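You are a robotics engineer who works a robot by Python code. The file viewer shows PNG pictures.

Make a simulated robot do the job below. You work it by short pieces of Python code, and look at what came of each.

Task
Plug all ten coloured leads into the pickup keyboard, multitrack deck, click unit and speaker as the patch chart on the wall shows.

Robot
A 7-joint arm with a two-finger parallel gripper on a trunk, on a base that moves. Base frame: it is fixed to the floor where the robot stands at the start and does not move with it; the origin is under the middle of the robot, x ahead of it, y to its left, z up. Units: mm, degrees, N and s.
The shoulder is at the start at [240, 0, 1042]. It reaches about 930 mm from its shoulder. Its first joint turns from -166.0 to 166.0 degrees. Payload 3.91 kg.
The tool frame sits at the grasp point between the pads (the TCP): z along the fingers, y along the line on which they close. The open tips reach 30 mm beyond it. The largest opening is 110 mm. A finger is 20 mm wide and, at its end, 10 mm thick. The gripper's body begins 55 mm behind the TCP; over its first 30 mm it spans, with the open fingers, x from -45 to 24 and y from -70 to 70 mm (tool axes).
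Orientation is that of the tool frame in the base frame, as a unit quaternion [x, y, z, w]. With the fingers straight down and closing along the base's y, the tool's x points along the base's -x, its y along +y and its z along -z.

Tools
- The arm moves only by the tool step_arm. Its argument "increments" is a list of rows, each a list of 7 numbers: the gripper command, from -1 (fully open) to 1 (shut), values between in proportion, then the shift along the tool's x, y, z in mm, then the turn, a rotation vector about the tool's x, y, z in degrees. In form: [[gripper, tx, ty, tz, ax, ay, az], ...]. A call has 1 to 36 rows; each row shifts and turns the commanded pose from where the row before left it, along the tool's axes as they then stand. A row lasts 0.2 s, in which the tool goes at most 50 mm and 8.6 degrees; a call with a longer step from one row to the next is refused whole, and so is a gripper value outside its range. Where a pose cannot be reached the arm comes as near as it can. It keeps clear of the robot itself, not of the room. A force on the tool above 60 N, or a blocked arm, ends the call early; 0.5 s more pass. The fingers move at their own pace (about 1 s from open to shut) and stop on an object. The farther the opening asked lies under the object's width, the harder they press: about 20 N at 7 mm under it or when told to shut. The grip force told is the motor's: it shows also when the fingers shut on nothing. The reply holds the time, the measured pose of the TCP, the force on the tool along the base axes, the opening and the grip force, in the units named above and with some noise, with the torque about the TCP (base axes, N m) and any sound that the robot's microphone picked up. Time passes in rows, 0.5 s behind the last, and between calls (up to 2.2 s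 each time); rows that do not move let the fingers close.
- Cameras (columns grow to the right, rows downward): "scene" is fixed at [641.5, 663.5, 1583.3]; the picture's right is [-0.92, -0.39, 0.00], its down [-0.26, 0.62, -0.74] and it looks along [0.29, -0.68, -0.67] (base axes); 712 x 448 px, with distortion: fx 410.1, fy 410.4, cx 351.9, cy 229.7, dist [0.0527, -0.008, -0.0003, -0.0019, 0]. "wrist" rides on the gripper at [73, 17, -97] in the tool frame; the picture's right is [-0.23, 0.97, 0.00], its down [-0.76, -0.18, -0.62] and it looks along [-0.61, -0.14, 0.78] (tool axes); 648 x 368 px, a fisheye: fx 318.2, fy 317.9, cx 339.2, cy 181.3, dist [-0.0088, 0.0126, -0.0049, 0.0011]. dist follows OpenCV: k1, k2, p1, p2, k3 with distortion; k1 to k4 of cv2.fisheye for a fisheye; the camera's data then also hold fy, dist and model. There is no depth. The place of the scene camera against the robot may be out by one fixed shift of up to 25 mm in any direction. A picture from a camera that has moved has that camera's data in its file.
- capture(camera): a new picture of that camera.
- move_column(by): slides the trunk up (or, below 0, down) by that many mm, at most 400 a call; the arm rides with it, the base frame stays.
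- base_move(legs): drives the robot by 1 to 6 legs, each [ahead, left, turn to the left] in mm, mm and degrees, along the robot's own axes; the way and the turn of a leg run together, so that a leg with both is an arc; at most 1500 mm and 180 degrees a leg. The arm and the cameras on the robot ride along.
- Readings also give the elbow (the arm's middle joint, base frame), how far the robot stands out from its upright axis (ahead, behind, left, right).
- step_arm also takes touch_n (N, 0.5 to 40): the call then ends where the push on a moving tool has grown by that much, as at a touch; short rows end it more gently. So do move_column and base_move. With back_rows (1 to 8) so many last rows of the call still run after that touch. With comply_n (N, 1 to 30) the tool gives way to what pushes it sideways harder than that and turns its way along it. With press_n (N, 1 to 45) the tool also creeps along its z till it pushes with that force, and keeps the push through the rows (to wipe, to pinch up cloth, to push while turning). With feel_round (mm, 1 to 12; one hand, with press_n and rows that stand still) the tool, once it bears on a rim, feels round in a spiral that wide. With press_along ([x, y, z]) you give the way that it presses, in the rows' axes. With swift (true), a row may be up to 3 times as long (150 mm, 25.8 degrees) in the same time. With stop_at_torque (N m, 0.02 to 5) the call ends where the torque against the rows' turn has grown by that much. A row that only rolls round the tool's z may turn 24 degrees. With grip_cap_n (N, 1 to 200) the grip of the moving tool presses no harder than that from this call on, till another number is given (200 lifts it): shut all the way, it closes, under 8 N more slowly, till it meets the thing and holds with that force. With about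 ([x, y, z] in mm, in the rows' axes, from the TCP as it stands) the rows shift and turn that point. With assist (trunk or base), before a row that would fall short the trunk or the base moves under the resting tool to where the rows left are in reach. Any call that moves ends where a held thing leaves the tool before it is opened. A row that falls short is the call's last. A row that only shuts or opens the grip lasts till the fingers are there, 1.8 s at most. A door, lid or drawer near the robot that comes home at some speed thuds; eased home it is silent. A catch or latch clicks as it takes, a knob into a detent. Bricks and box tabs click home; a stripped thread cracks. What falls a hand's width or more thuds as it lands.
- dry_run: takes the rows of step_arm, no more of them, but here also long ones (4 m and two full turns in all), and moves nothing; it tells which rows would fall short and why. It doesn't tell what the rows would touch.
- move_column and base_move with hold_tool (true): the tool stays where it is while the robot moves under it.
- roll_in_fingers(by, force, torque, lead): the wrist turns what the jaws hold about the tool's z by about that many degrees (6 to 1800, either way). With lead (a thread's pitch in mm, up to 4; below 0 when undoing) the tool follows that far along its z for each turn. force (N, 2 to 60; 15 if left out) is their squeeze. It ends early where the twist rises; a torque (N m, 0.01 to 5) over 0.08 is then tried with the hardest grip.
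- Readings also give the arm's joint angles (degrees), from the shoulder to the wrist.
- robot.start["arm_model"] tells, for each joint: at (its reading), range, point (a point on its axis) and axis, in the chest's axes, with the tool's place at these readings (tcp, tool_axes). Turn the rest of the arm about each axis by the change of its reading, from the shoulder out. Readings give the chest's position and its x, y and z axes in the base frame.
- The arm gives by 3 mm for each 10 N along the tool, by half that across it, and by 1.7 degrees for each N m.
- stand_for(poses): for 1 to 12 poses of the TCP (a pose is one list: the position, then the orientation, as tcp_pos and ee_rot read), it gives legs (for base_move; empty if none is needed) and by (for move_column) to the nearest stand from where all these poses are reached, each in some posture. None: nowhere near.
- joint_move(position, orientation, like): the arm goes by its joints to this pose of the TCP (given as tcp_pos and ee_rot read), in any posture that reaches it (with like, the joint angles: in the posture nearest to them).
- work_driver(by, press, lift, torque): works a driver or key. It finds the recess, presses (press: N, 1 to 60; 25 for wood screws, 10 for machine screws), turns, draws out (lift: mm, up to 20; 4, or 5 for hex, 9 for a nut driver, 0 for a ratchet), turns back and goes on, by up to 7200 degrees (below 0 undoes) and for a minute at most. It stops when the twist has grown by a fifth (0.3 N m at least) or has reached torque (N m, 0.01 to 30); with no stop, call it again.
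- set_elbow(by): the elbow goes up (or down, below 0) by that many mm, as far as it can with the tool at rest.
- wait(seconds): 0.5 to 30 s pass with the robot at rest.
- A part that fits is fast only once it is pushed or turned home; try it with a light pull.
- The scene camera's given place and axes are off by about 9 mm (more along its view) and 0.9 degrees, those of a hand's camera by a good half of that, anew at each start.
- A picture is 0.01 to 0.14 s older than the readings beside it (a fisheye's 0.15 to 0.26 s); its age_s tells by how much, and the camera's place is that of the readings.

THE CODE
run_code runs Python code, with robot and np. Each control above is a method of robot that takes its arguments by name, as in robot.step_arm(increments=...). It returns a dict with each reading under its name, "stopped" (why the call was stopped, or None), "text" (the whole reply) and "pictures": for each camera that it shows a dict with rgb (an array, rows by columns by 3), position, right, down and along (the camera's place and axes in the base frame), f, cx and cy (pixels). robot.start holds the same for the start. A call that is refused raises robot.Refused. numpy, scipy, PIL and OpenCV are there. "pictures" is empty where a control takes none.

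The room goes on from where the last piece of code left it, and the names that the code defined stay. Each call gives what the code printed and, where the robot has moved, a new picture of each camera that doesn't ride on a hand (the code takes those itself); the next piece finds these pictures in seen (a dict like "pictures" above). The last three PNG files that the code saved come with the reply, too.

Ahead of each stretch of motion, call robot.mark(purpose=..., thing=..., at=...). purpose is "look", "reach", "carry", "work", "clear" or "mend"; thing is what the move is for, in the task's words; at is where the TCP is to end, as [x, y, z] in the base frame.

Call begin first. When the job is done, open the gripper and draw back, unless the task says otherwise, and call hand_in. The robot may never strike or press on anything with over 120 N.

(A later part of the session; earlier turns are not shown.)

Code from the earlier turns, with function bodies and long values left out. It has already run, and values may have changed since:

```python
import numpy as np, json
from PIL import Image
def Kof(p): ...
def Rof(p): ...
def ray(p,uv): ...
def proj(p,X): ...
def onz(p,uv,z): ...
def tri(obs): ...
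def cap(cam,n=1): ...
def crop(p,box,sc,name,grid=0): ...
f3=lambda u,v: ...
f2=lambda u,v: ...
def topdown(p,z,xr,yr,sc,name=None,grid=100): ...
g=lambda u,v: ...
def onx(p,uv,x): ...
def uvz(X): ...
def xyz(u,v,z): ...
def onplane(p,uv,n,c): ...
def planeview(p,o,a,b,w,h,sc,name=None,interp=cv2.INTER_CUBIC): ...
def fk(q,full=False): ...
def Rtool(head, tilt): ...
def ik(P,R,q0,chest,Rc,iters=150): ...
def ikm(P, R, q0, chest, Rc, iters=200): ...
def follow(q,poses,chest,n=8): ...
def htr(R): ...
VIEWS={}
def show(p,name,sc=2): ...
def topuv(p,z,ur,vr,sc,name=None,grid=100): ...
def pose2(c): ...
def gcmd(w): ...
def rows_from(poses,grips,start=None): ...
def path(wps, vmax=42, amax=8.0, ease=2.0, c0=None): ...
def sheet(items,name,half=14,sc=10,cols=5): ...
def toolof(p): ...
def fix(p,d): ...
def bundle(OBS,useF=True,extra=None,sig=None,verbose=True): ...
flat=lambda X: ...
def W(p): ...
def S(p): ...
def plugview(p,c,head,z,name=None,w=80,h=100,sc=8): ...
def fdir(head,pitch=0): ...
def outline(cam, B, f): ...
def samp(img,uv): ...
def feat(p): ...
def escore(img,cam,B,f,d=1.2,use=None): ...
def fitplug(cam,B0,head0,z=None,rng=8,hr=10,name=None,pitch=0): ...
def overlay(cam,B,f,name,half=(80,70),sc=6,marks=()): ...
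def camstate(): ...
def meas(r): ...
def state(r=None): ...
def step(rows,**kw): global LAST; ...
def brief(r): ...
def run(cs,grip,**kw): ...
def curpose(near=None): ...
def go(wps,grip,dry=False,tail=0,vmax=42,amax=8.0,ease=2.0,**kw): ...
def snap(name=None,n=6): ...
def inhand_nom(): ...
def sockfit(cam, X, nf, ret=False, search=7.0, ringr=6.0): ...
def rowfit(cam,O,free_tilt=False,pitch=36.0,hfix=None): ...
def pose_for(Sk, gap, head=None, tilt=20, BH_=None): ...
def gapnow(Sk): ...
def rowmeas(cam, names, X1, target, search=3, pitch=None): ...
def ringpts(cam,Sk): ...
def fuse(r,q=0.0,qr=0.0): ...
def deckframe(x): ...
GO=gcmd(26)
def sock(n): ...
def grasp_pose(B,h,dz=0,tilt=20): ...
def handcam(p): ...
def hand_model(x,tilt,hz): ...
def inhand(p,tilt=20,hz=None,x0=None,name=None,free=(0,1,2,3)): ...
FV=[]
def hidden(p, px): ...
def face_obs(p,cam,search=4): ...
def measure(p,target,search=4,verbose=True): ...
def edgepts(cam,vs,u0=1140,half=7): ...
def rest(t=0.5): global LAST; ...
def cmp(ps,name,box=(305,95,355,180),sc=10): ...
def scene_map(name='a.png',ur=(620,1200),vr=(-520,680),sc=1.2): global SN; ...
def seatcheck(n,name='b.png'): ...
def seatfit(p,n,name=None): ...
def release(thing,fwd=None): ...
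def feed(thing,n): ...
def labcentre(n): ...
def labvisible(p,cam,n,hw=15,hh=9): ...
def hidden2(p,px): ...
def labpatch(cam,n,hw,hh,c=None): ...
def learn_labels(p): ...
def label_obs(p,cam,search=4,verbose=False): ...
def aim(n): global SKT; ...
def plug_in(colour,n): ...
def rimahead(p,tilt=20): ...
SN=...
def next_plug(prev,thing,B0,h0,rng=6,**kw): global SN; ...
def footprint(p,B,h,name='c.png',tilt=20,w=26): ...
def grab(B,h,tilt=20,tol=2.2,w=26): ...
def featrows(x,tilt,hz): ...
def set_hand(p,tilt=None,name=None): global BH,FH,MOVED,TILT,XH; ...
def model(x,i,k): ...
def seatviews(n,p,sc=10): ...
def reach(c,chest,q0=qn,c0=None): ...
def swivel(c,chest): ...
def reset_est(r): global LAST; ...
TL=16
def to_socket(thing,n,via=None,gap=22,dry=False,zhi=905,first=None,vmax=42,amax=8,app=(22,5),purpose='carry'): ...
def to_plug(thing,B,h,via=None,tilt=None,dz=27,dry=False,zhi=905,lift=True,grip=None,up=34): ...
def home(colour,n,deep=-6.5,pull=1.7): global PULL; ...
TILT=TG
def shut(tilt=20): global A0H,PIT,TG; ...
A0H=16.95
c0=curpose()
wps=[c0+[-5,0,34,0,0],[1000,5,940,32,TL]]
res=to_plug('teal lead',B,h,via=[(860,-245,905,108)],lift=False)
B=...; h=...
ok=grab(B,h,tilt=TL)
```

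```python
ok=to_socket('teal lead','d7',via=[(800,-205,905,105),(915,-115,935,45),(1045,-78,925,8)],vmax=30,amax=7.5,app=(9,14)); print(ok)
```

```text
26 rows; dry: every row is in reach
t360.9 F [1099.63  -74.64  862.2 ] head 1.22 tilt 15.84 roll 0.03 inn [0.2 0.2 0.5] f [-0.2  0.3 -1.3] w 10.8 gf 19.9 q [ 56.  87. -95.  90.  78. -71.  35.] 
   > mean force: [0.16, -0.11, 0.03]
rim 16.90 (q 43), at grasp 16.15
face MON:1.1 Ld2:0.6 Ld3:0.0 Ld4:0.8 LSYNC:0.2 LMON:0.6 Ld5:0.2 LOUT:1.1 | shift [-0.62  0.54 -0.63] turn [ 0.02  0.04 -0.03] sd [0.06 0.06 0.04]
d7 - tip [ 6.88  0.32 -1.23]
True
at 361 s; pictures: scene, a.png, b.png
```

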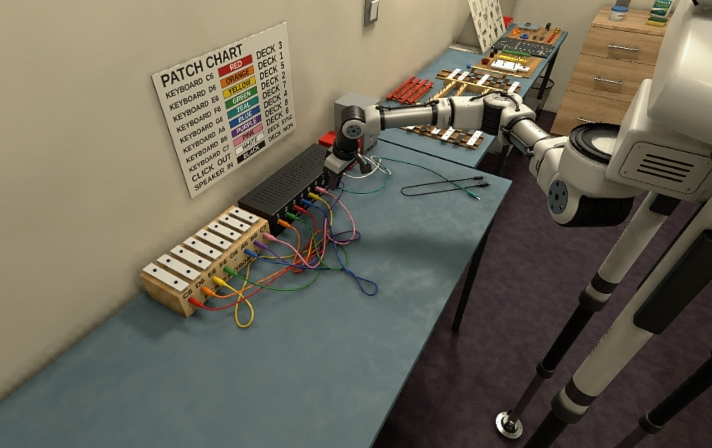

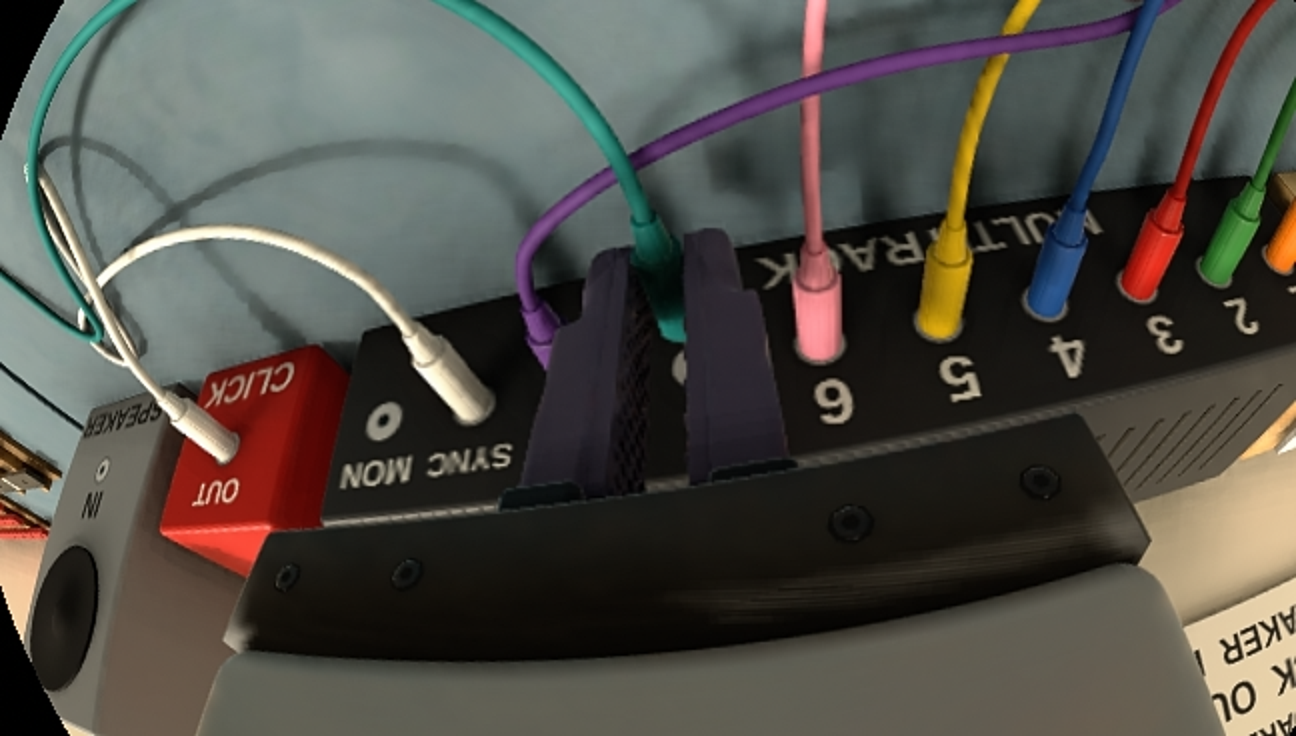

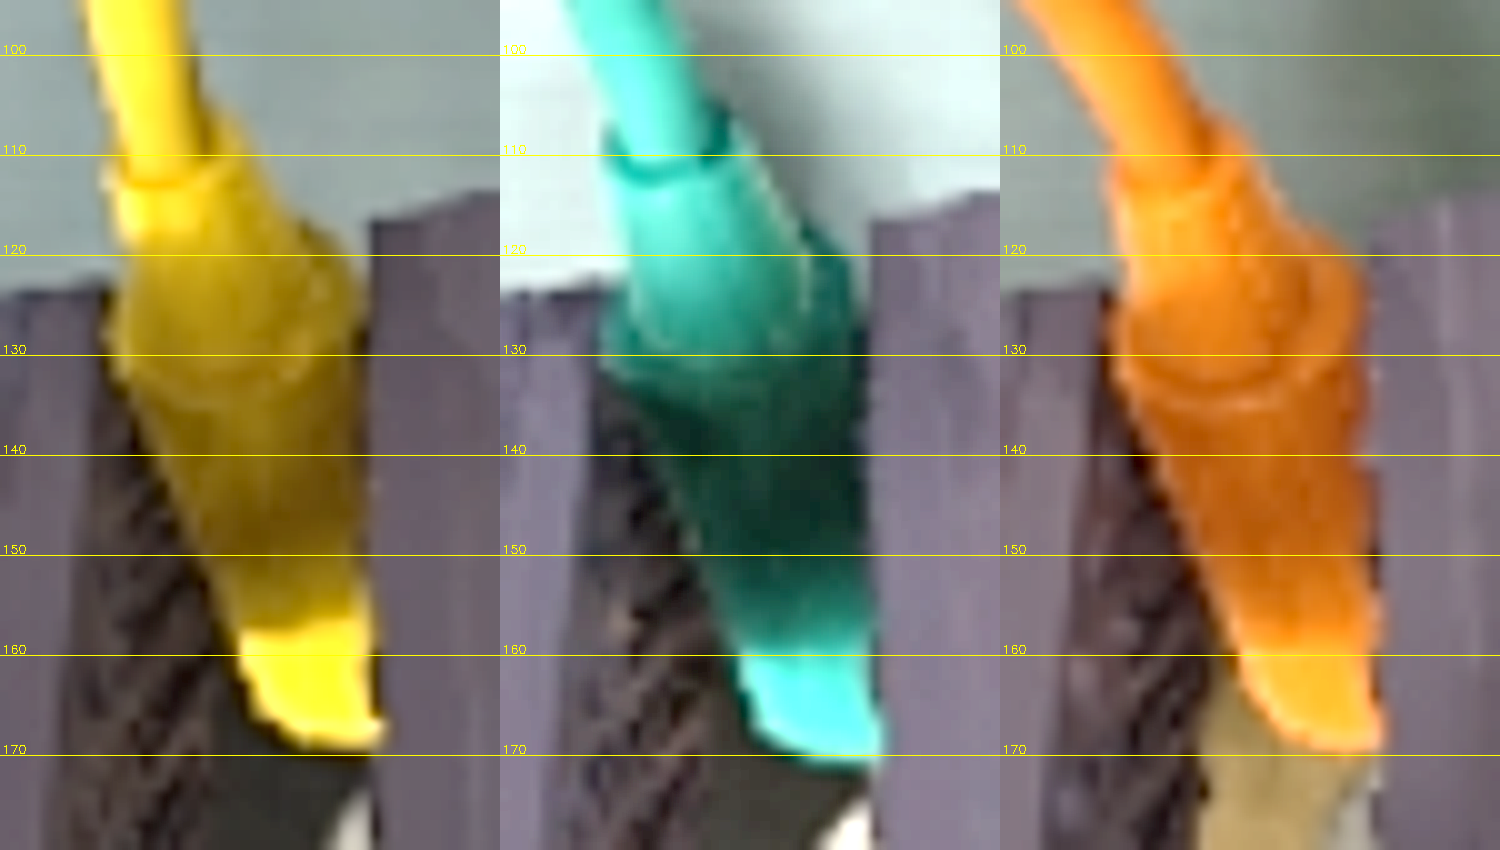

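```python
PIT=-1.0; set_hand(FV[-1]); print(TILT)
plug_in('teal','d7')
scene_map('a.png')
```

```text
rim 16.90 (q 43), at grasp 16.15
17.0
t362.4 F [1110.92  -73.99  860.92] head 0.97 tilt 17.00 roll 0.01 inn [0.9 0.4 0.8] f [-2.2 -0.7  1.2] w 10.8 gf 20.5 q [ 55.  86. -95.  88.  77. -71.  35.] 
gap 9.7
t365.6 F [1118.72  -74.16  860.72] head 0.99 tilt 17.02 roll 0.00 inn [-1.2 -1.2  0.8] f [6.2 0.2 1. ] w 10.8 gf 20.1 q [ 54.  86. -95.  86.  77. -70.  35.] 
   > mean force: [5.55, -0.51, 0.83]
   > heard: snap
socket - barrel front [ 0.19  0.16 -0.52] sd [0.06 0.05 0.04]
pull 5.6
SEATED teal d7
at 366 s; pictures: scene, b.png, a.png
```

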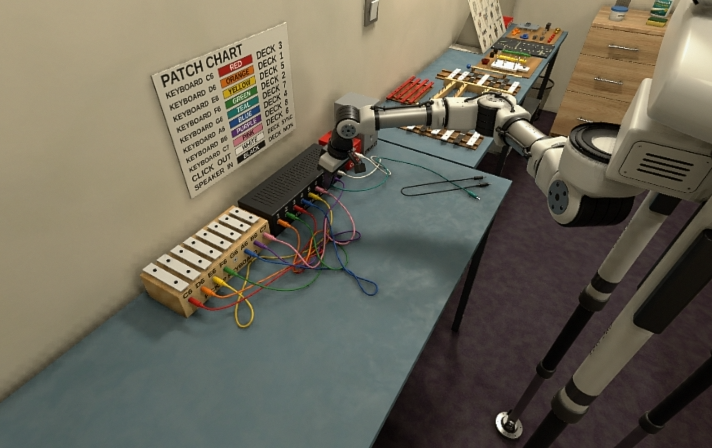

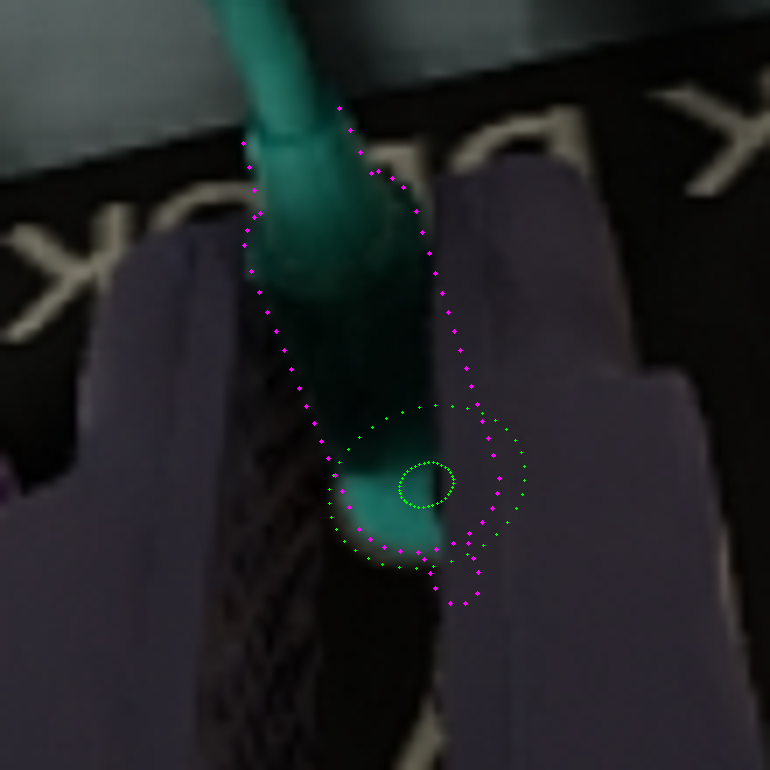

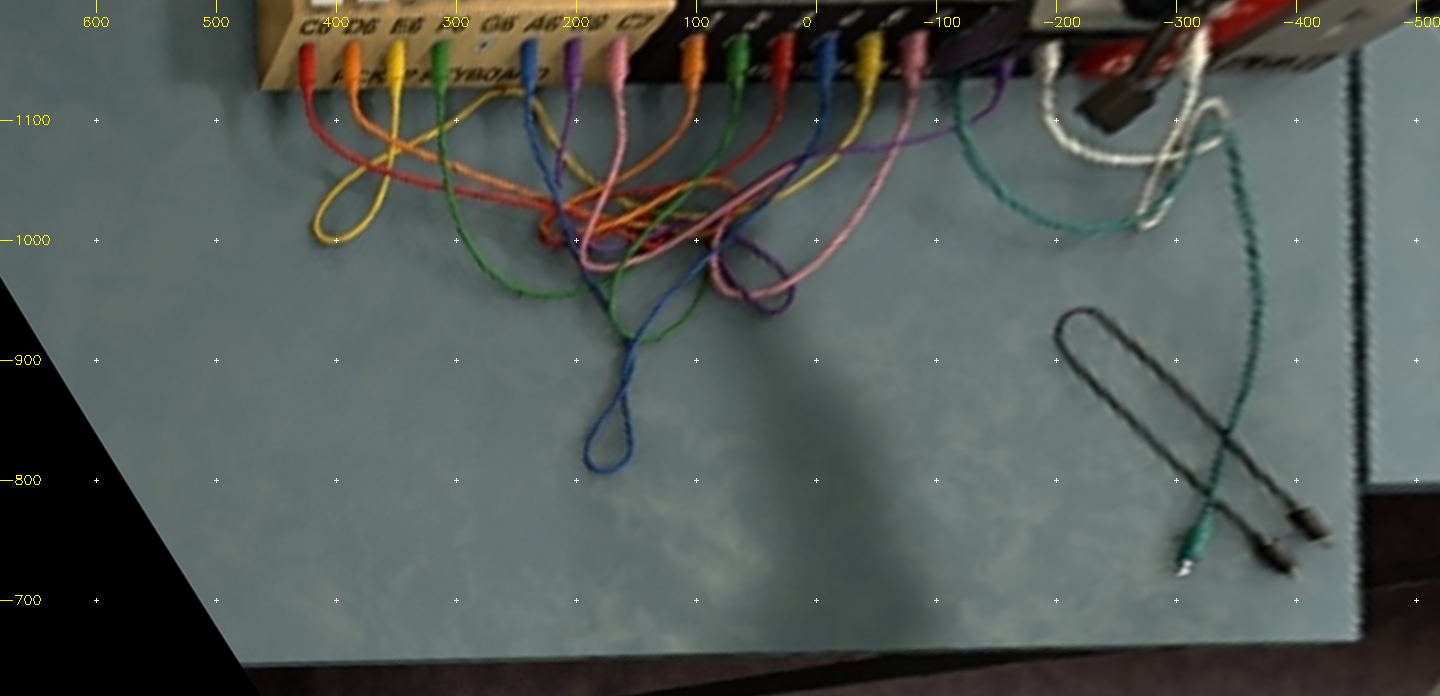

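```python
im=Image.fromarray(SN['rgb']).crop((325,135,425,205)).resize((1200,840),Image.BICUBIC); im.save('a.png')
p=snap(); Image.fromarray(p['rgb']).crop((0,0,180,260)).resize((900,1300),Image.BICUBIC).save('b.png')
B,h=fitplug(SN,(735,-308),157,rng=6,name='c.png')
```

```text
plug front [ 735.29 -306.1   826.6 ] head 157.3 score 5.59
at 366 s; pictures: a.png, b.png, c.png
```

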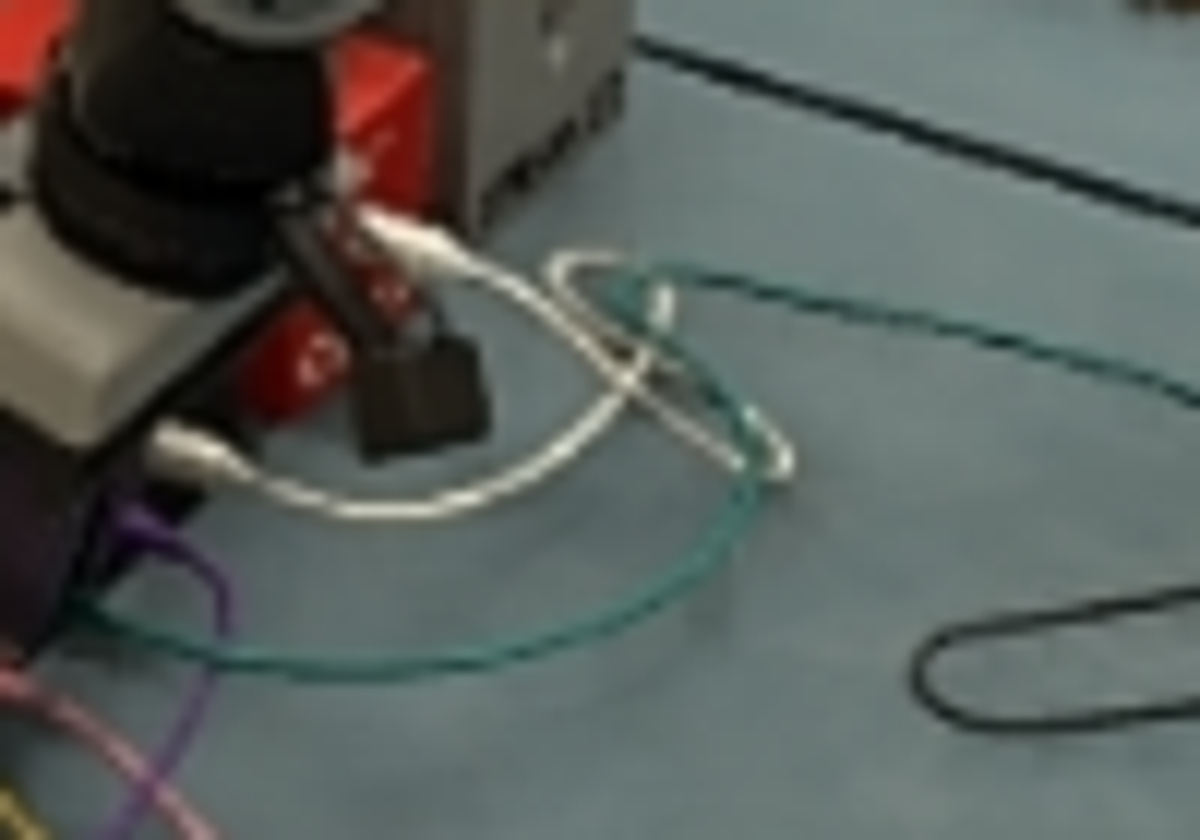

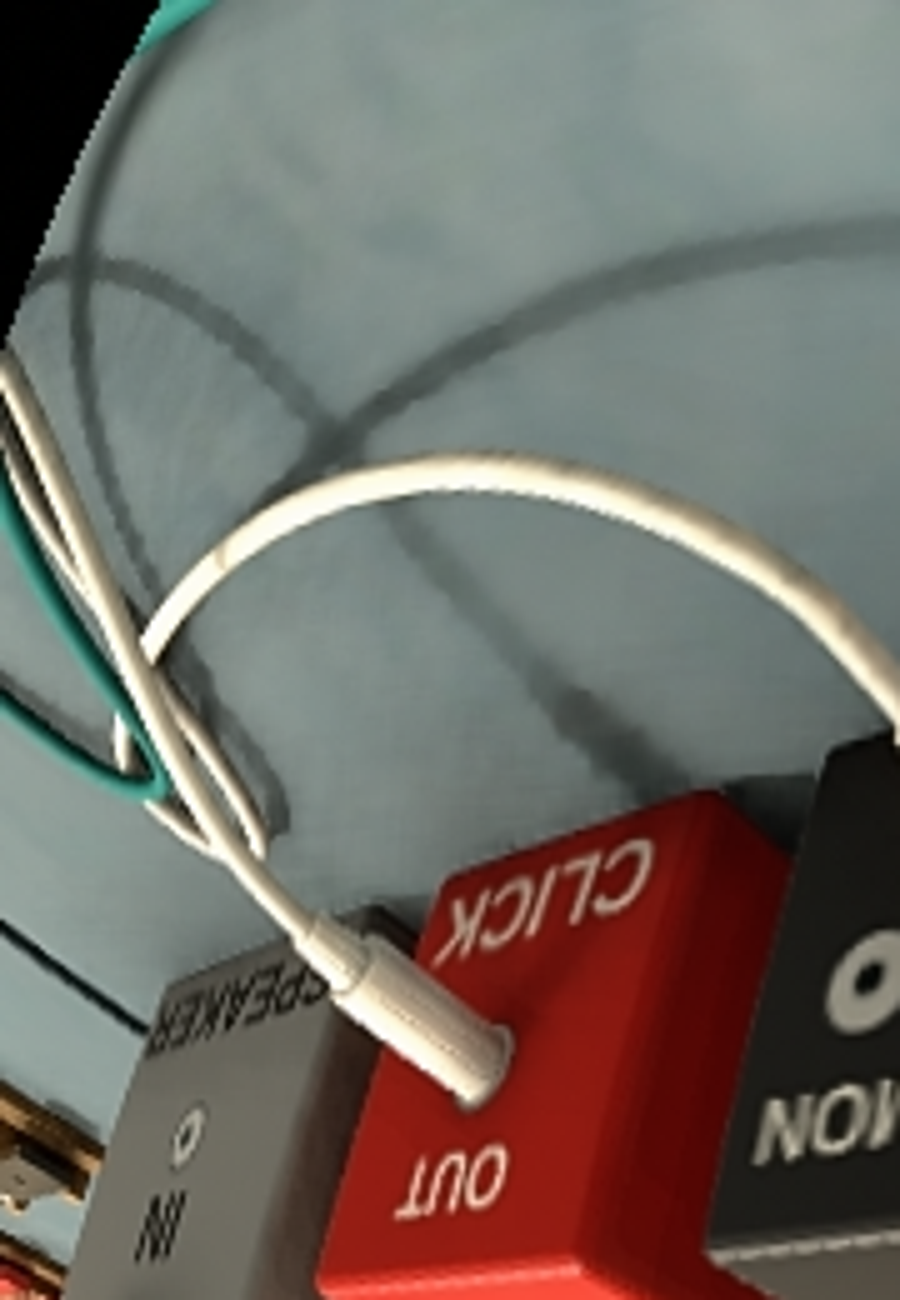

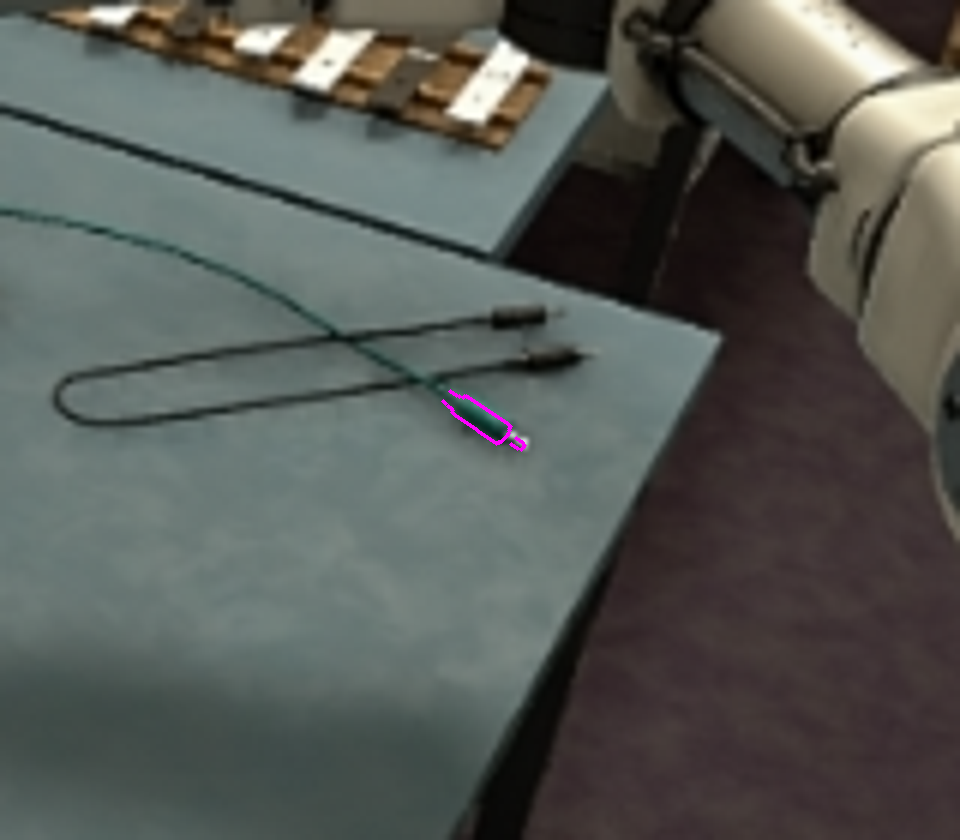

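```python
via=[(1030,-110,930,30),(850,-265,905,112)]
c0=curpose(); gp=grasp_pose(B,h,27,TL)
okd=go([c0+[-5,0,34,0,0]]+[np.r_[v_,TL] for v_ in via]+[gp,grasp_pose(B,h,-3,TL)],GO,dry=True)
if okd:
    release('teal lead')
    B,h=to_plug('teal lead',B,h,via=via)
```

```text
24 rows; dry: every row is in reach
t366.5 F [1120.74  -74.    860.19] head 0.91 tilt 17.08 roll -0.02 inn [-0.7  0.4 -1.7] f [ 0.7  0.  -0.4] w 25.7 gf 0.0 q [ 53.  86. -95.  86.  77. -70.  34.] 
23 rows; dry: every row is in reach
t371.8 F [ 749.49 -311.03  850.1 ] head 157.06 tilt 16.13 roll -0.14 inn [0.1 1.  0.2] f [-0.1 -0.4 -0.5] w 25.7 gf 0.0 q [ 102.   84.  -96.  106.   91. -100. -152.] 
   > mean force: [-0.23, -0.3, -0.05]
plug front [ 734.63 -309.93  826.6 ] head 159.2 score 5.53
at 372 s; pictures: scene, a.png, b.png, c.png
```

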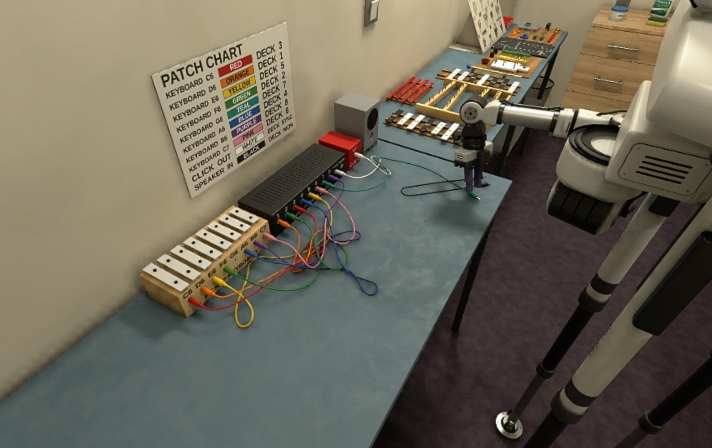

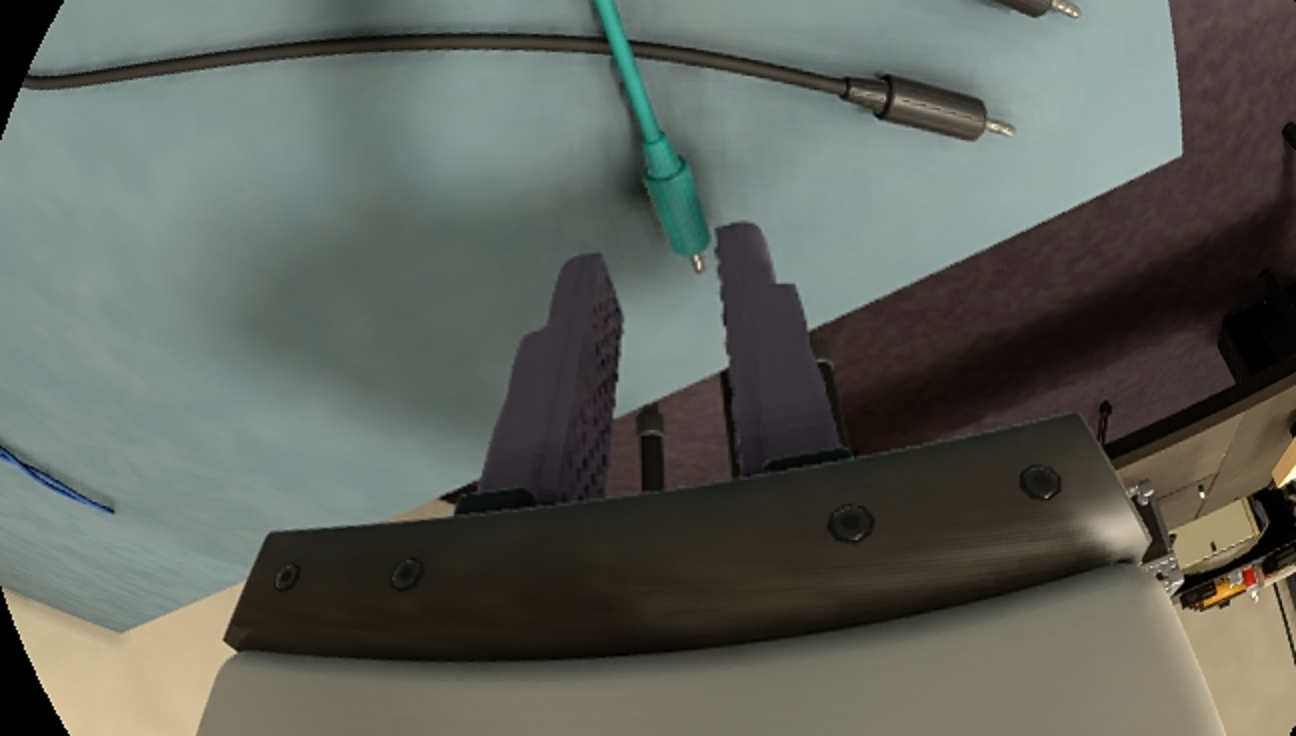

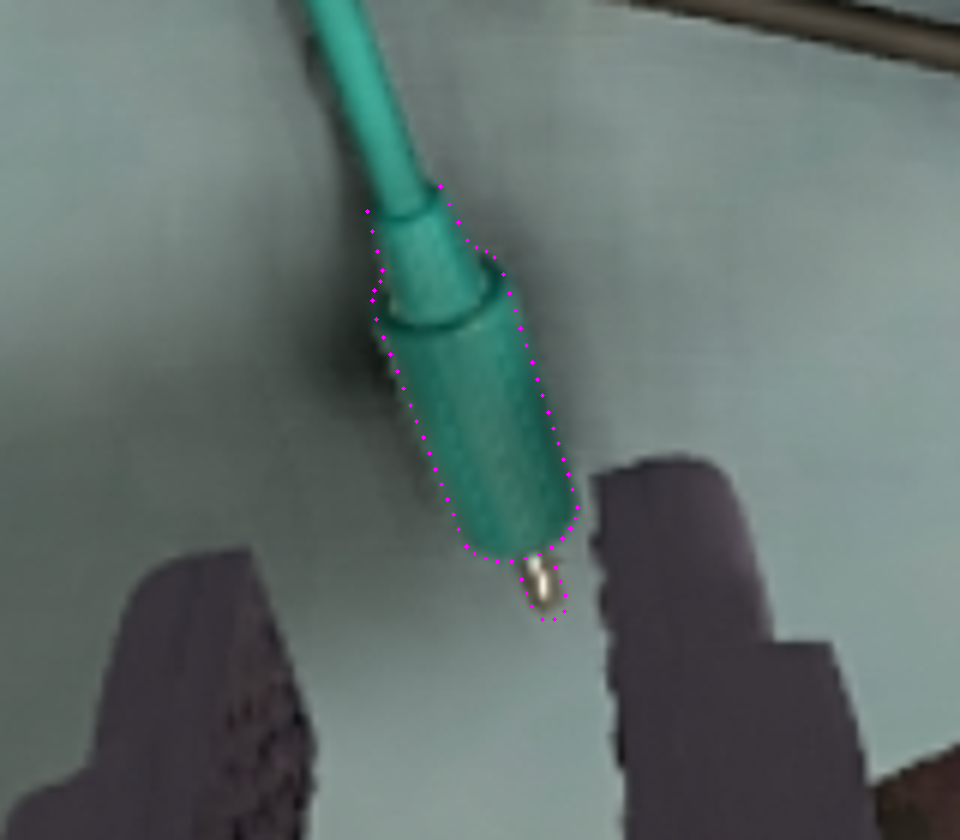

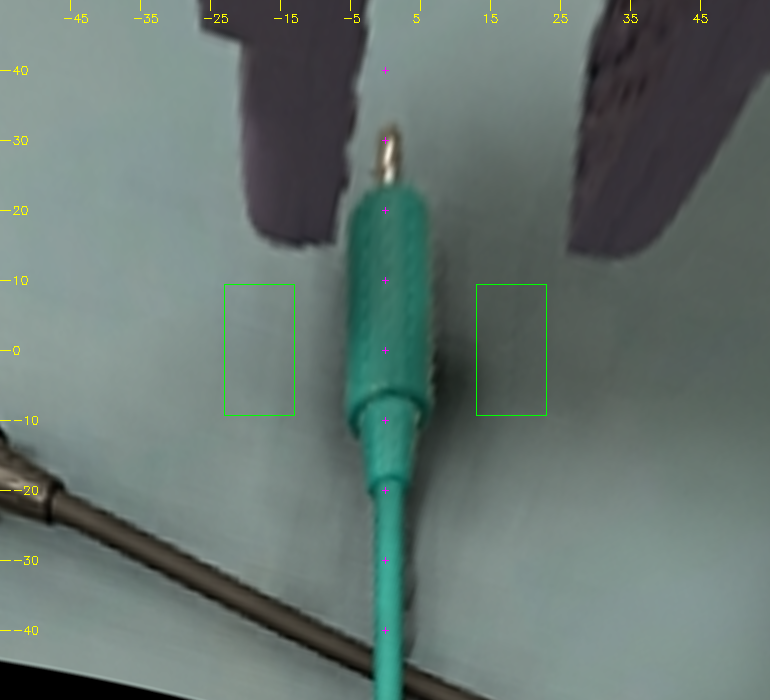

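```python
ok=grab(B,h,tilt=TL); print(ok,A0H)
cmp([FV[-6],FV[-1],VIEWS['held']],'b.png')
```

```text
t374.4 F [ 748.69 -315.48  822.75] head 159.26 tilt 15.91 roll 0.08 inn [-0.6 -0.2  0. ] f [-0.4  0.2 -0.3] w 25.7 gf 0.0 q [ 102.   83.  -99.  105.   88.  -98. -154.] STOP
   > stopped in row 10: the force on the tool changed by as much as was asked; the commanded pose now lies on the row's line, as far along as the tool got
t375.3 F [ 748.59 -315.54  822.79] head 159.26 tilt 15.89 roll 0.07 inn [-0.3 -0.2  0.1] f [-0.   0.1  0.8] w 10.8 gf 20.5 q [ 102.   83.  -98.  105.   88.  -98. -154.] 
   > mean force: [-0.18, 0.0, 0.47]
rim 15.75 (q 25), at grasp 15.75
True 15.750000000000068
at 375 s; pictures: scene, c.png, b.png
```

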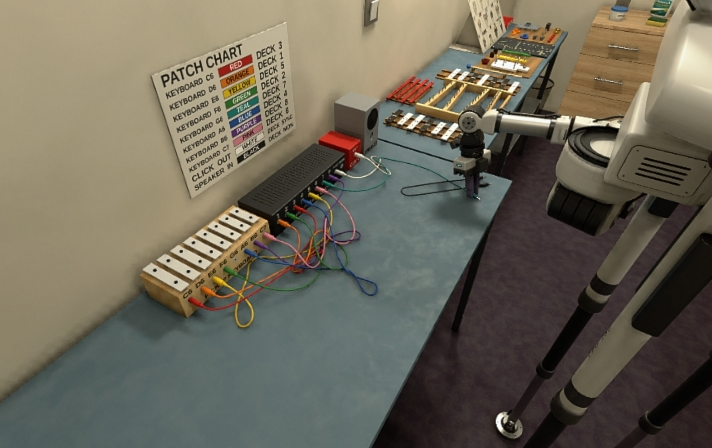

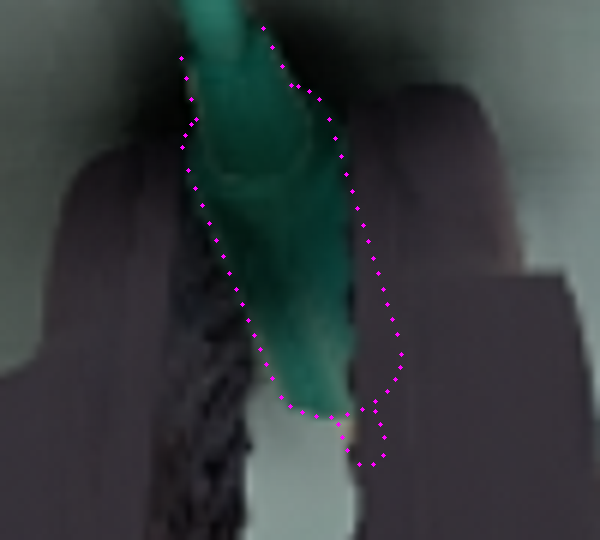

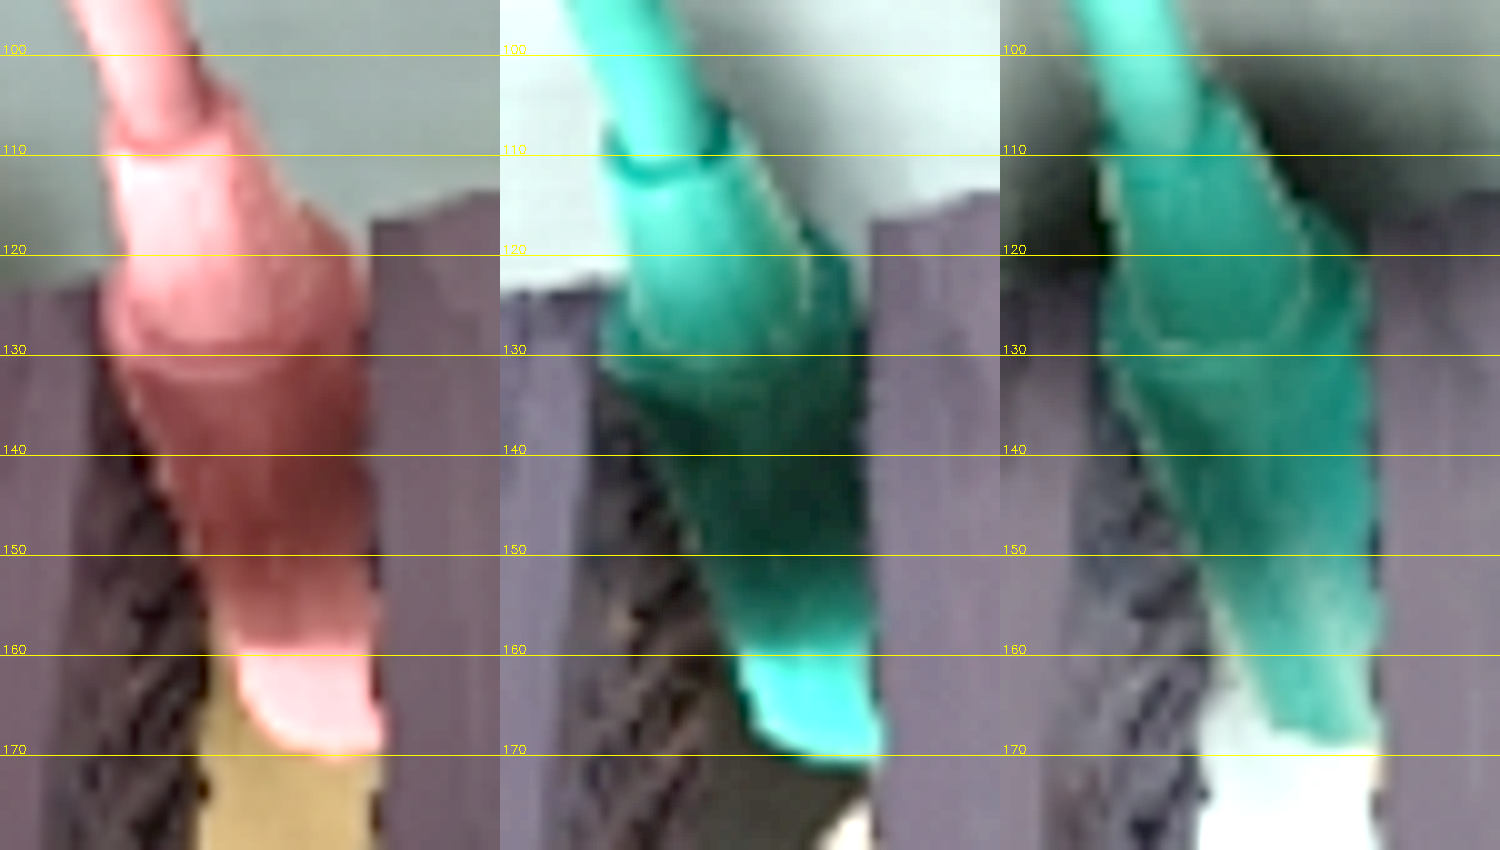

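```python
ok=to_socket('teal lead','G6',via=[(742,-190,920,122),(775,40,950,78),(905,230,950,36),(1040,295,925,8)],vmax=30,amax=7.5,app=(12,12)); print(ok)
```

```text
32 rows; dry: every row is in reach
t383.1 F [1093.49  300.36  862.26] head 1.04 tilt 16.04 roll 0.00 inn [0.2 0.5 1. ] f [-0.2 -0.2 -0.1] w 10.8 gf 20.2 q [  11.   94. -103.   76.   82.  -71.   68.] 
rim 15.90 (q 21), at grasp 15.75
face Ld1:0.2 Ld2:0.4 LC6:0.1 LD6:0.3 LB6:0.1 LC7:0.1 LE6:0.2 | shift [-1.04  0.63 -0.76] turn [-0.13 -0.01 -0.06] sd [0.09 0.06 0.05]
G6 - tip [ 6.77  0.48 -1.31]
True
at 383 s; pictures: scene, a.png, b.png
```

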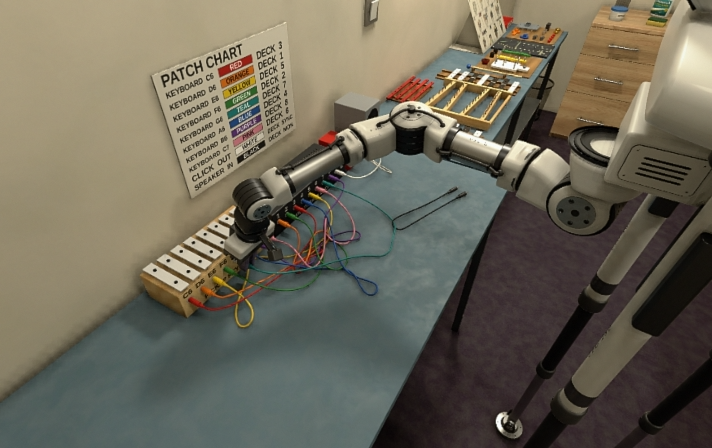

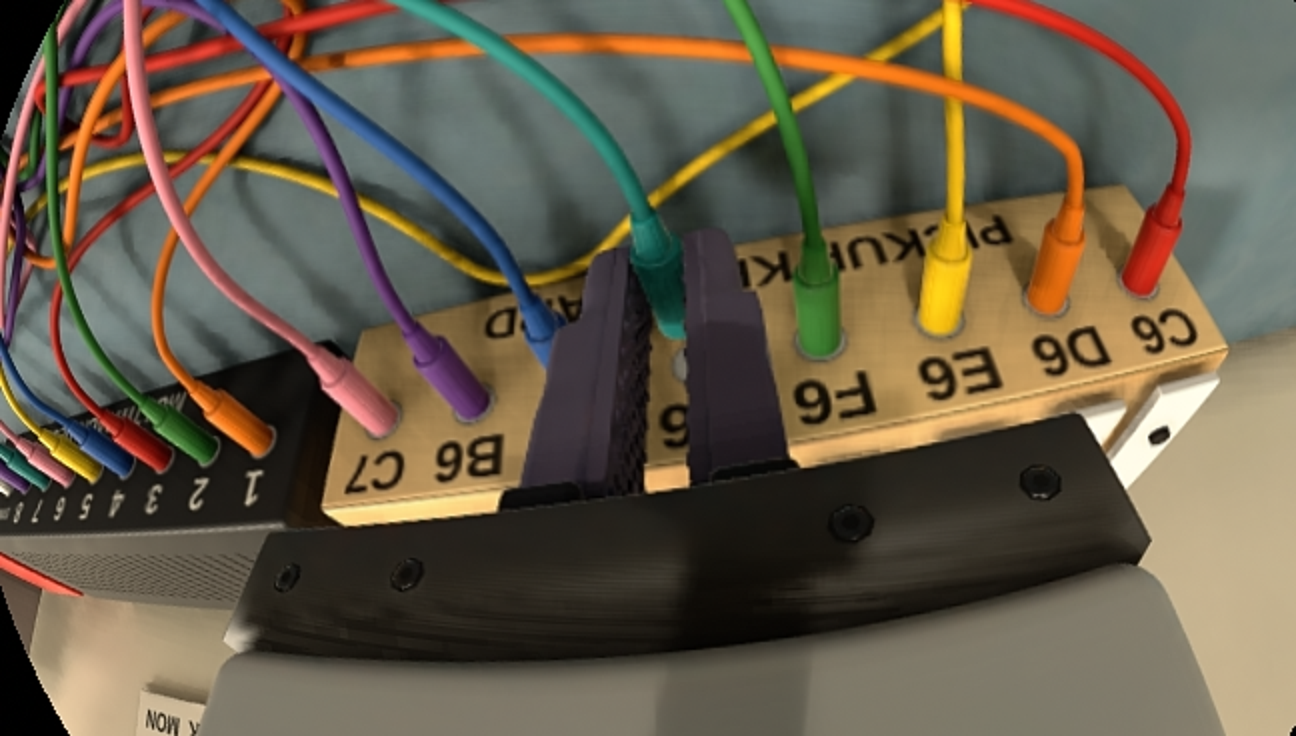

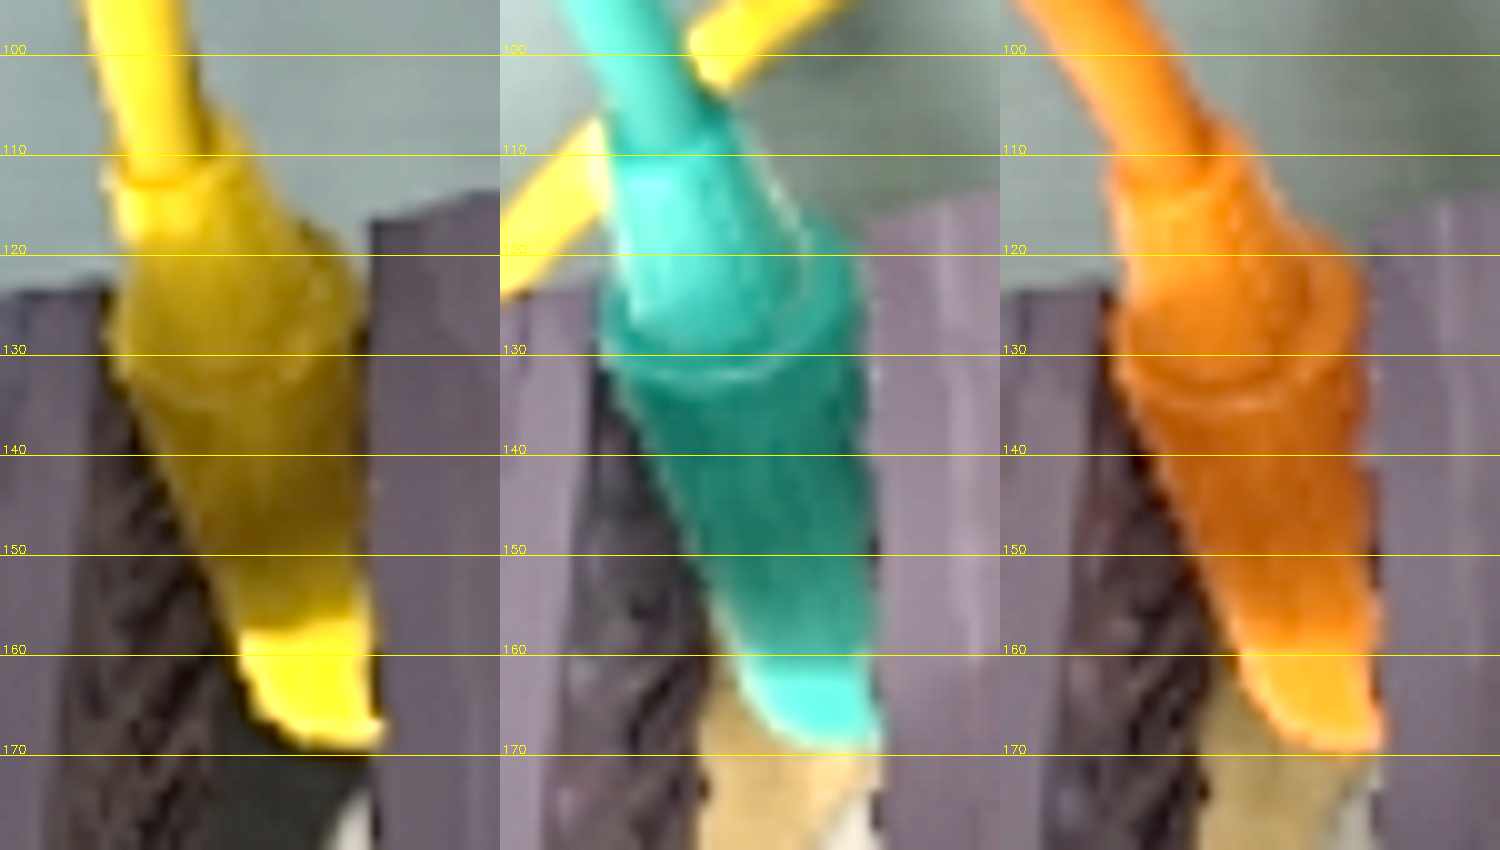

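```python
PIT=-0.5; set_hand(FV[-1]); print(TILT)
plug_in('teal','G6')
scene_map('a.png')
Image.fromarray(SN['rgb']).crop((365,165,485,255)).resize((1200,900),Image.BICUBIC).save('c.png')
```

```text
rim 15.90 (q 21), at grasp 15.75
16.5
t384.7 F [1104.25  300.94  861.08] head 1.00 tilt 16.50 roll -0.01 inn [-0.1  0.1  1. ] f [-1.7 -2.5  0.4] w 10.8 gf 19.6 q [  10.   94. -103.   74.   82.  -71.   66.] 
gap 10.0
t388.1 F [1112.45  300.95  860.89] head 1.00 tilt 16.51 roll -0.00 inn [-1.4 -1.3  0.6] f [5.  4.1 2.3] w 10.8 gf 19.9 q [   9.   93. -103.   72.   81.  -71.   65.] 
   > mean force: [3.25, 1.05, 1.41]
   > heard: snap
socket - barrel front [ 0.09  0.04 -0.53] sd [0.08 0.07 0.05]
pull 3.1
SEATED teal G6
at 388 s; pictures: scene, b.png, a.png, c.png
```

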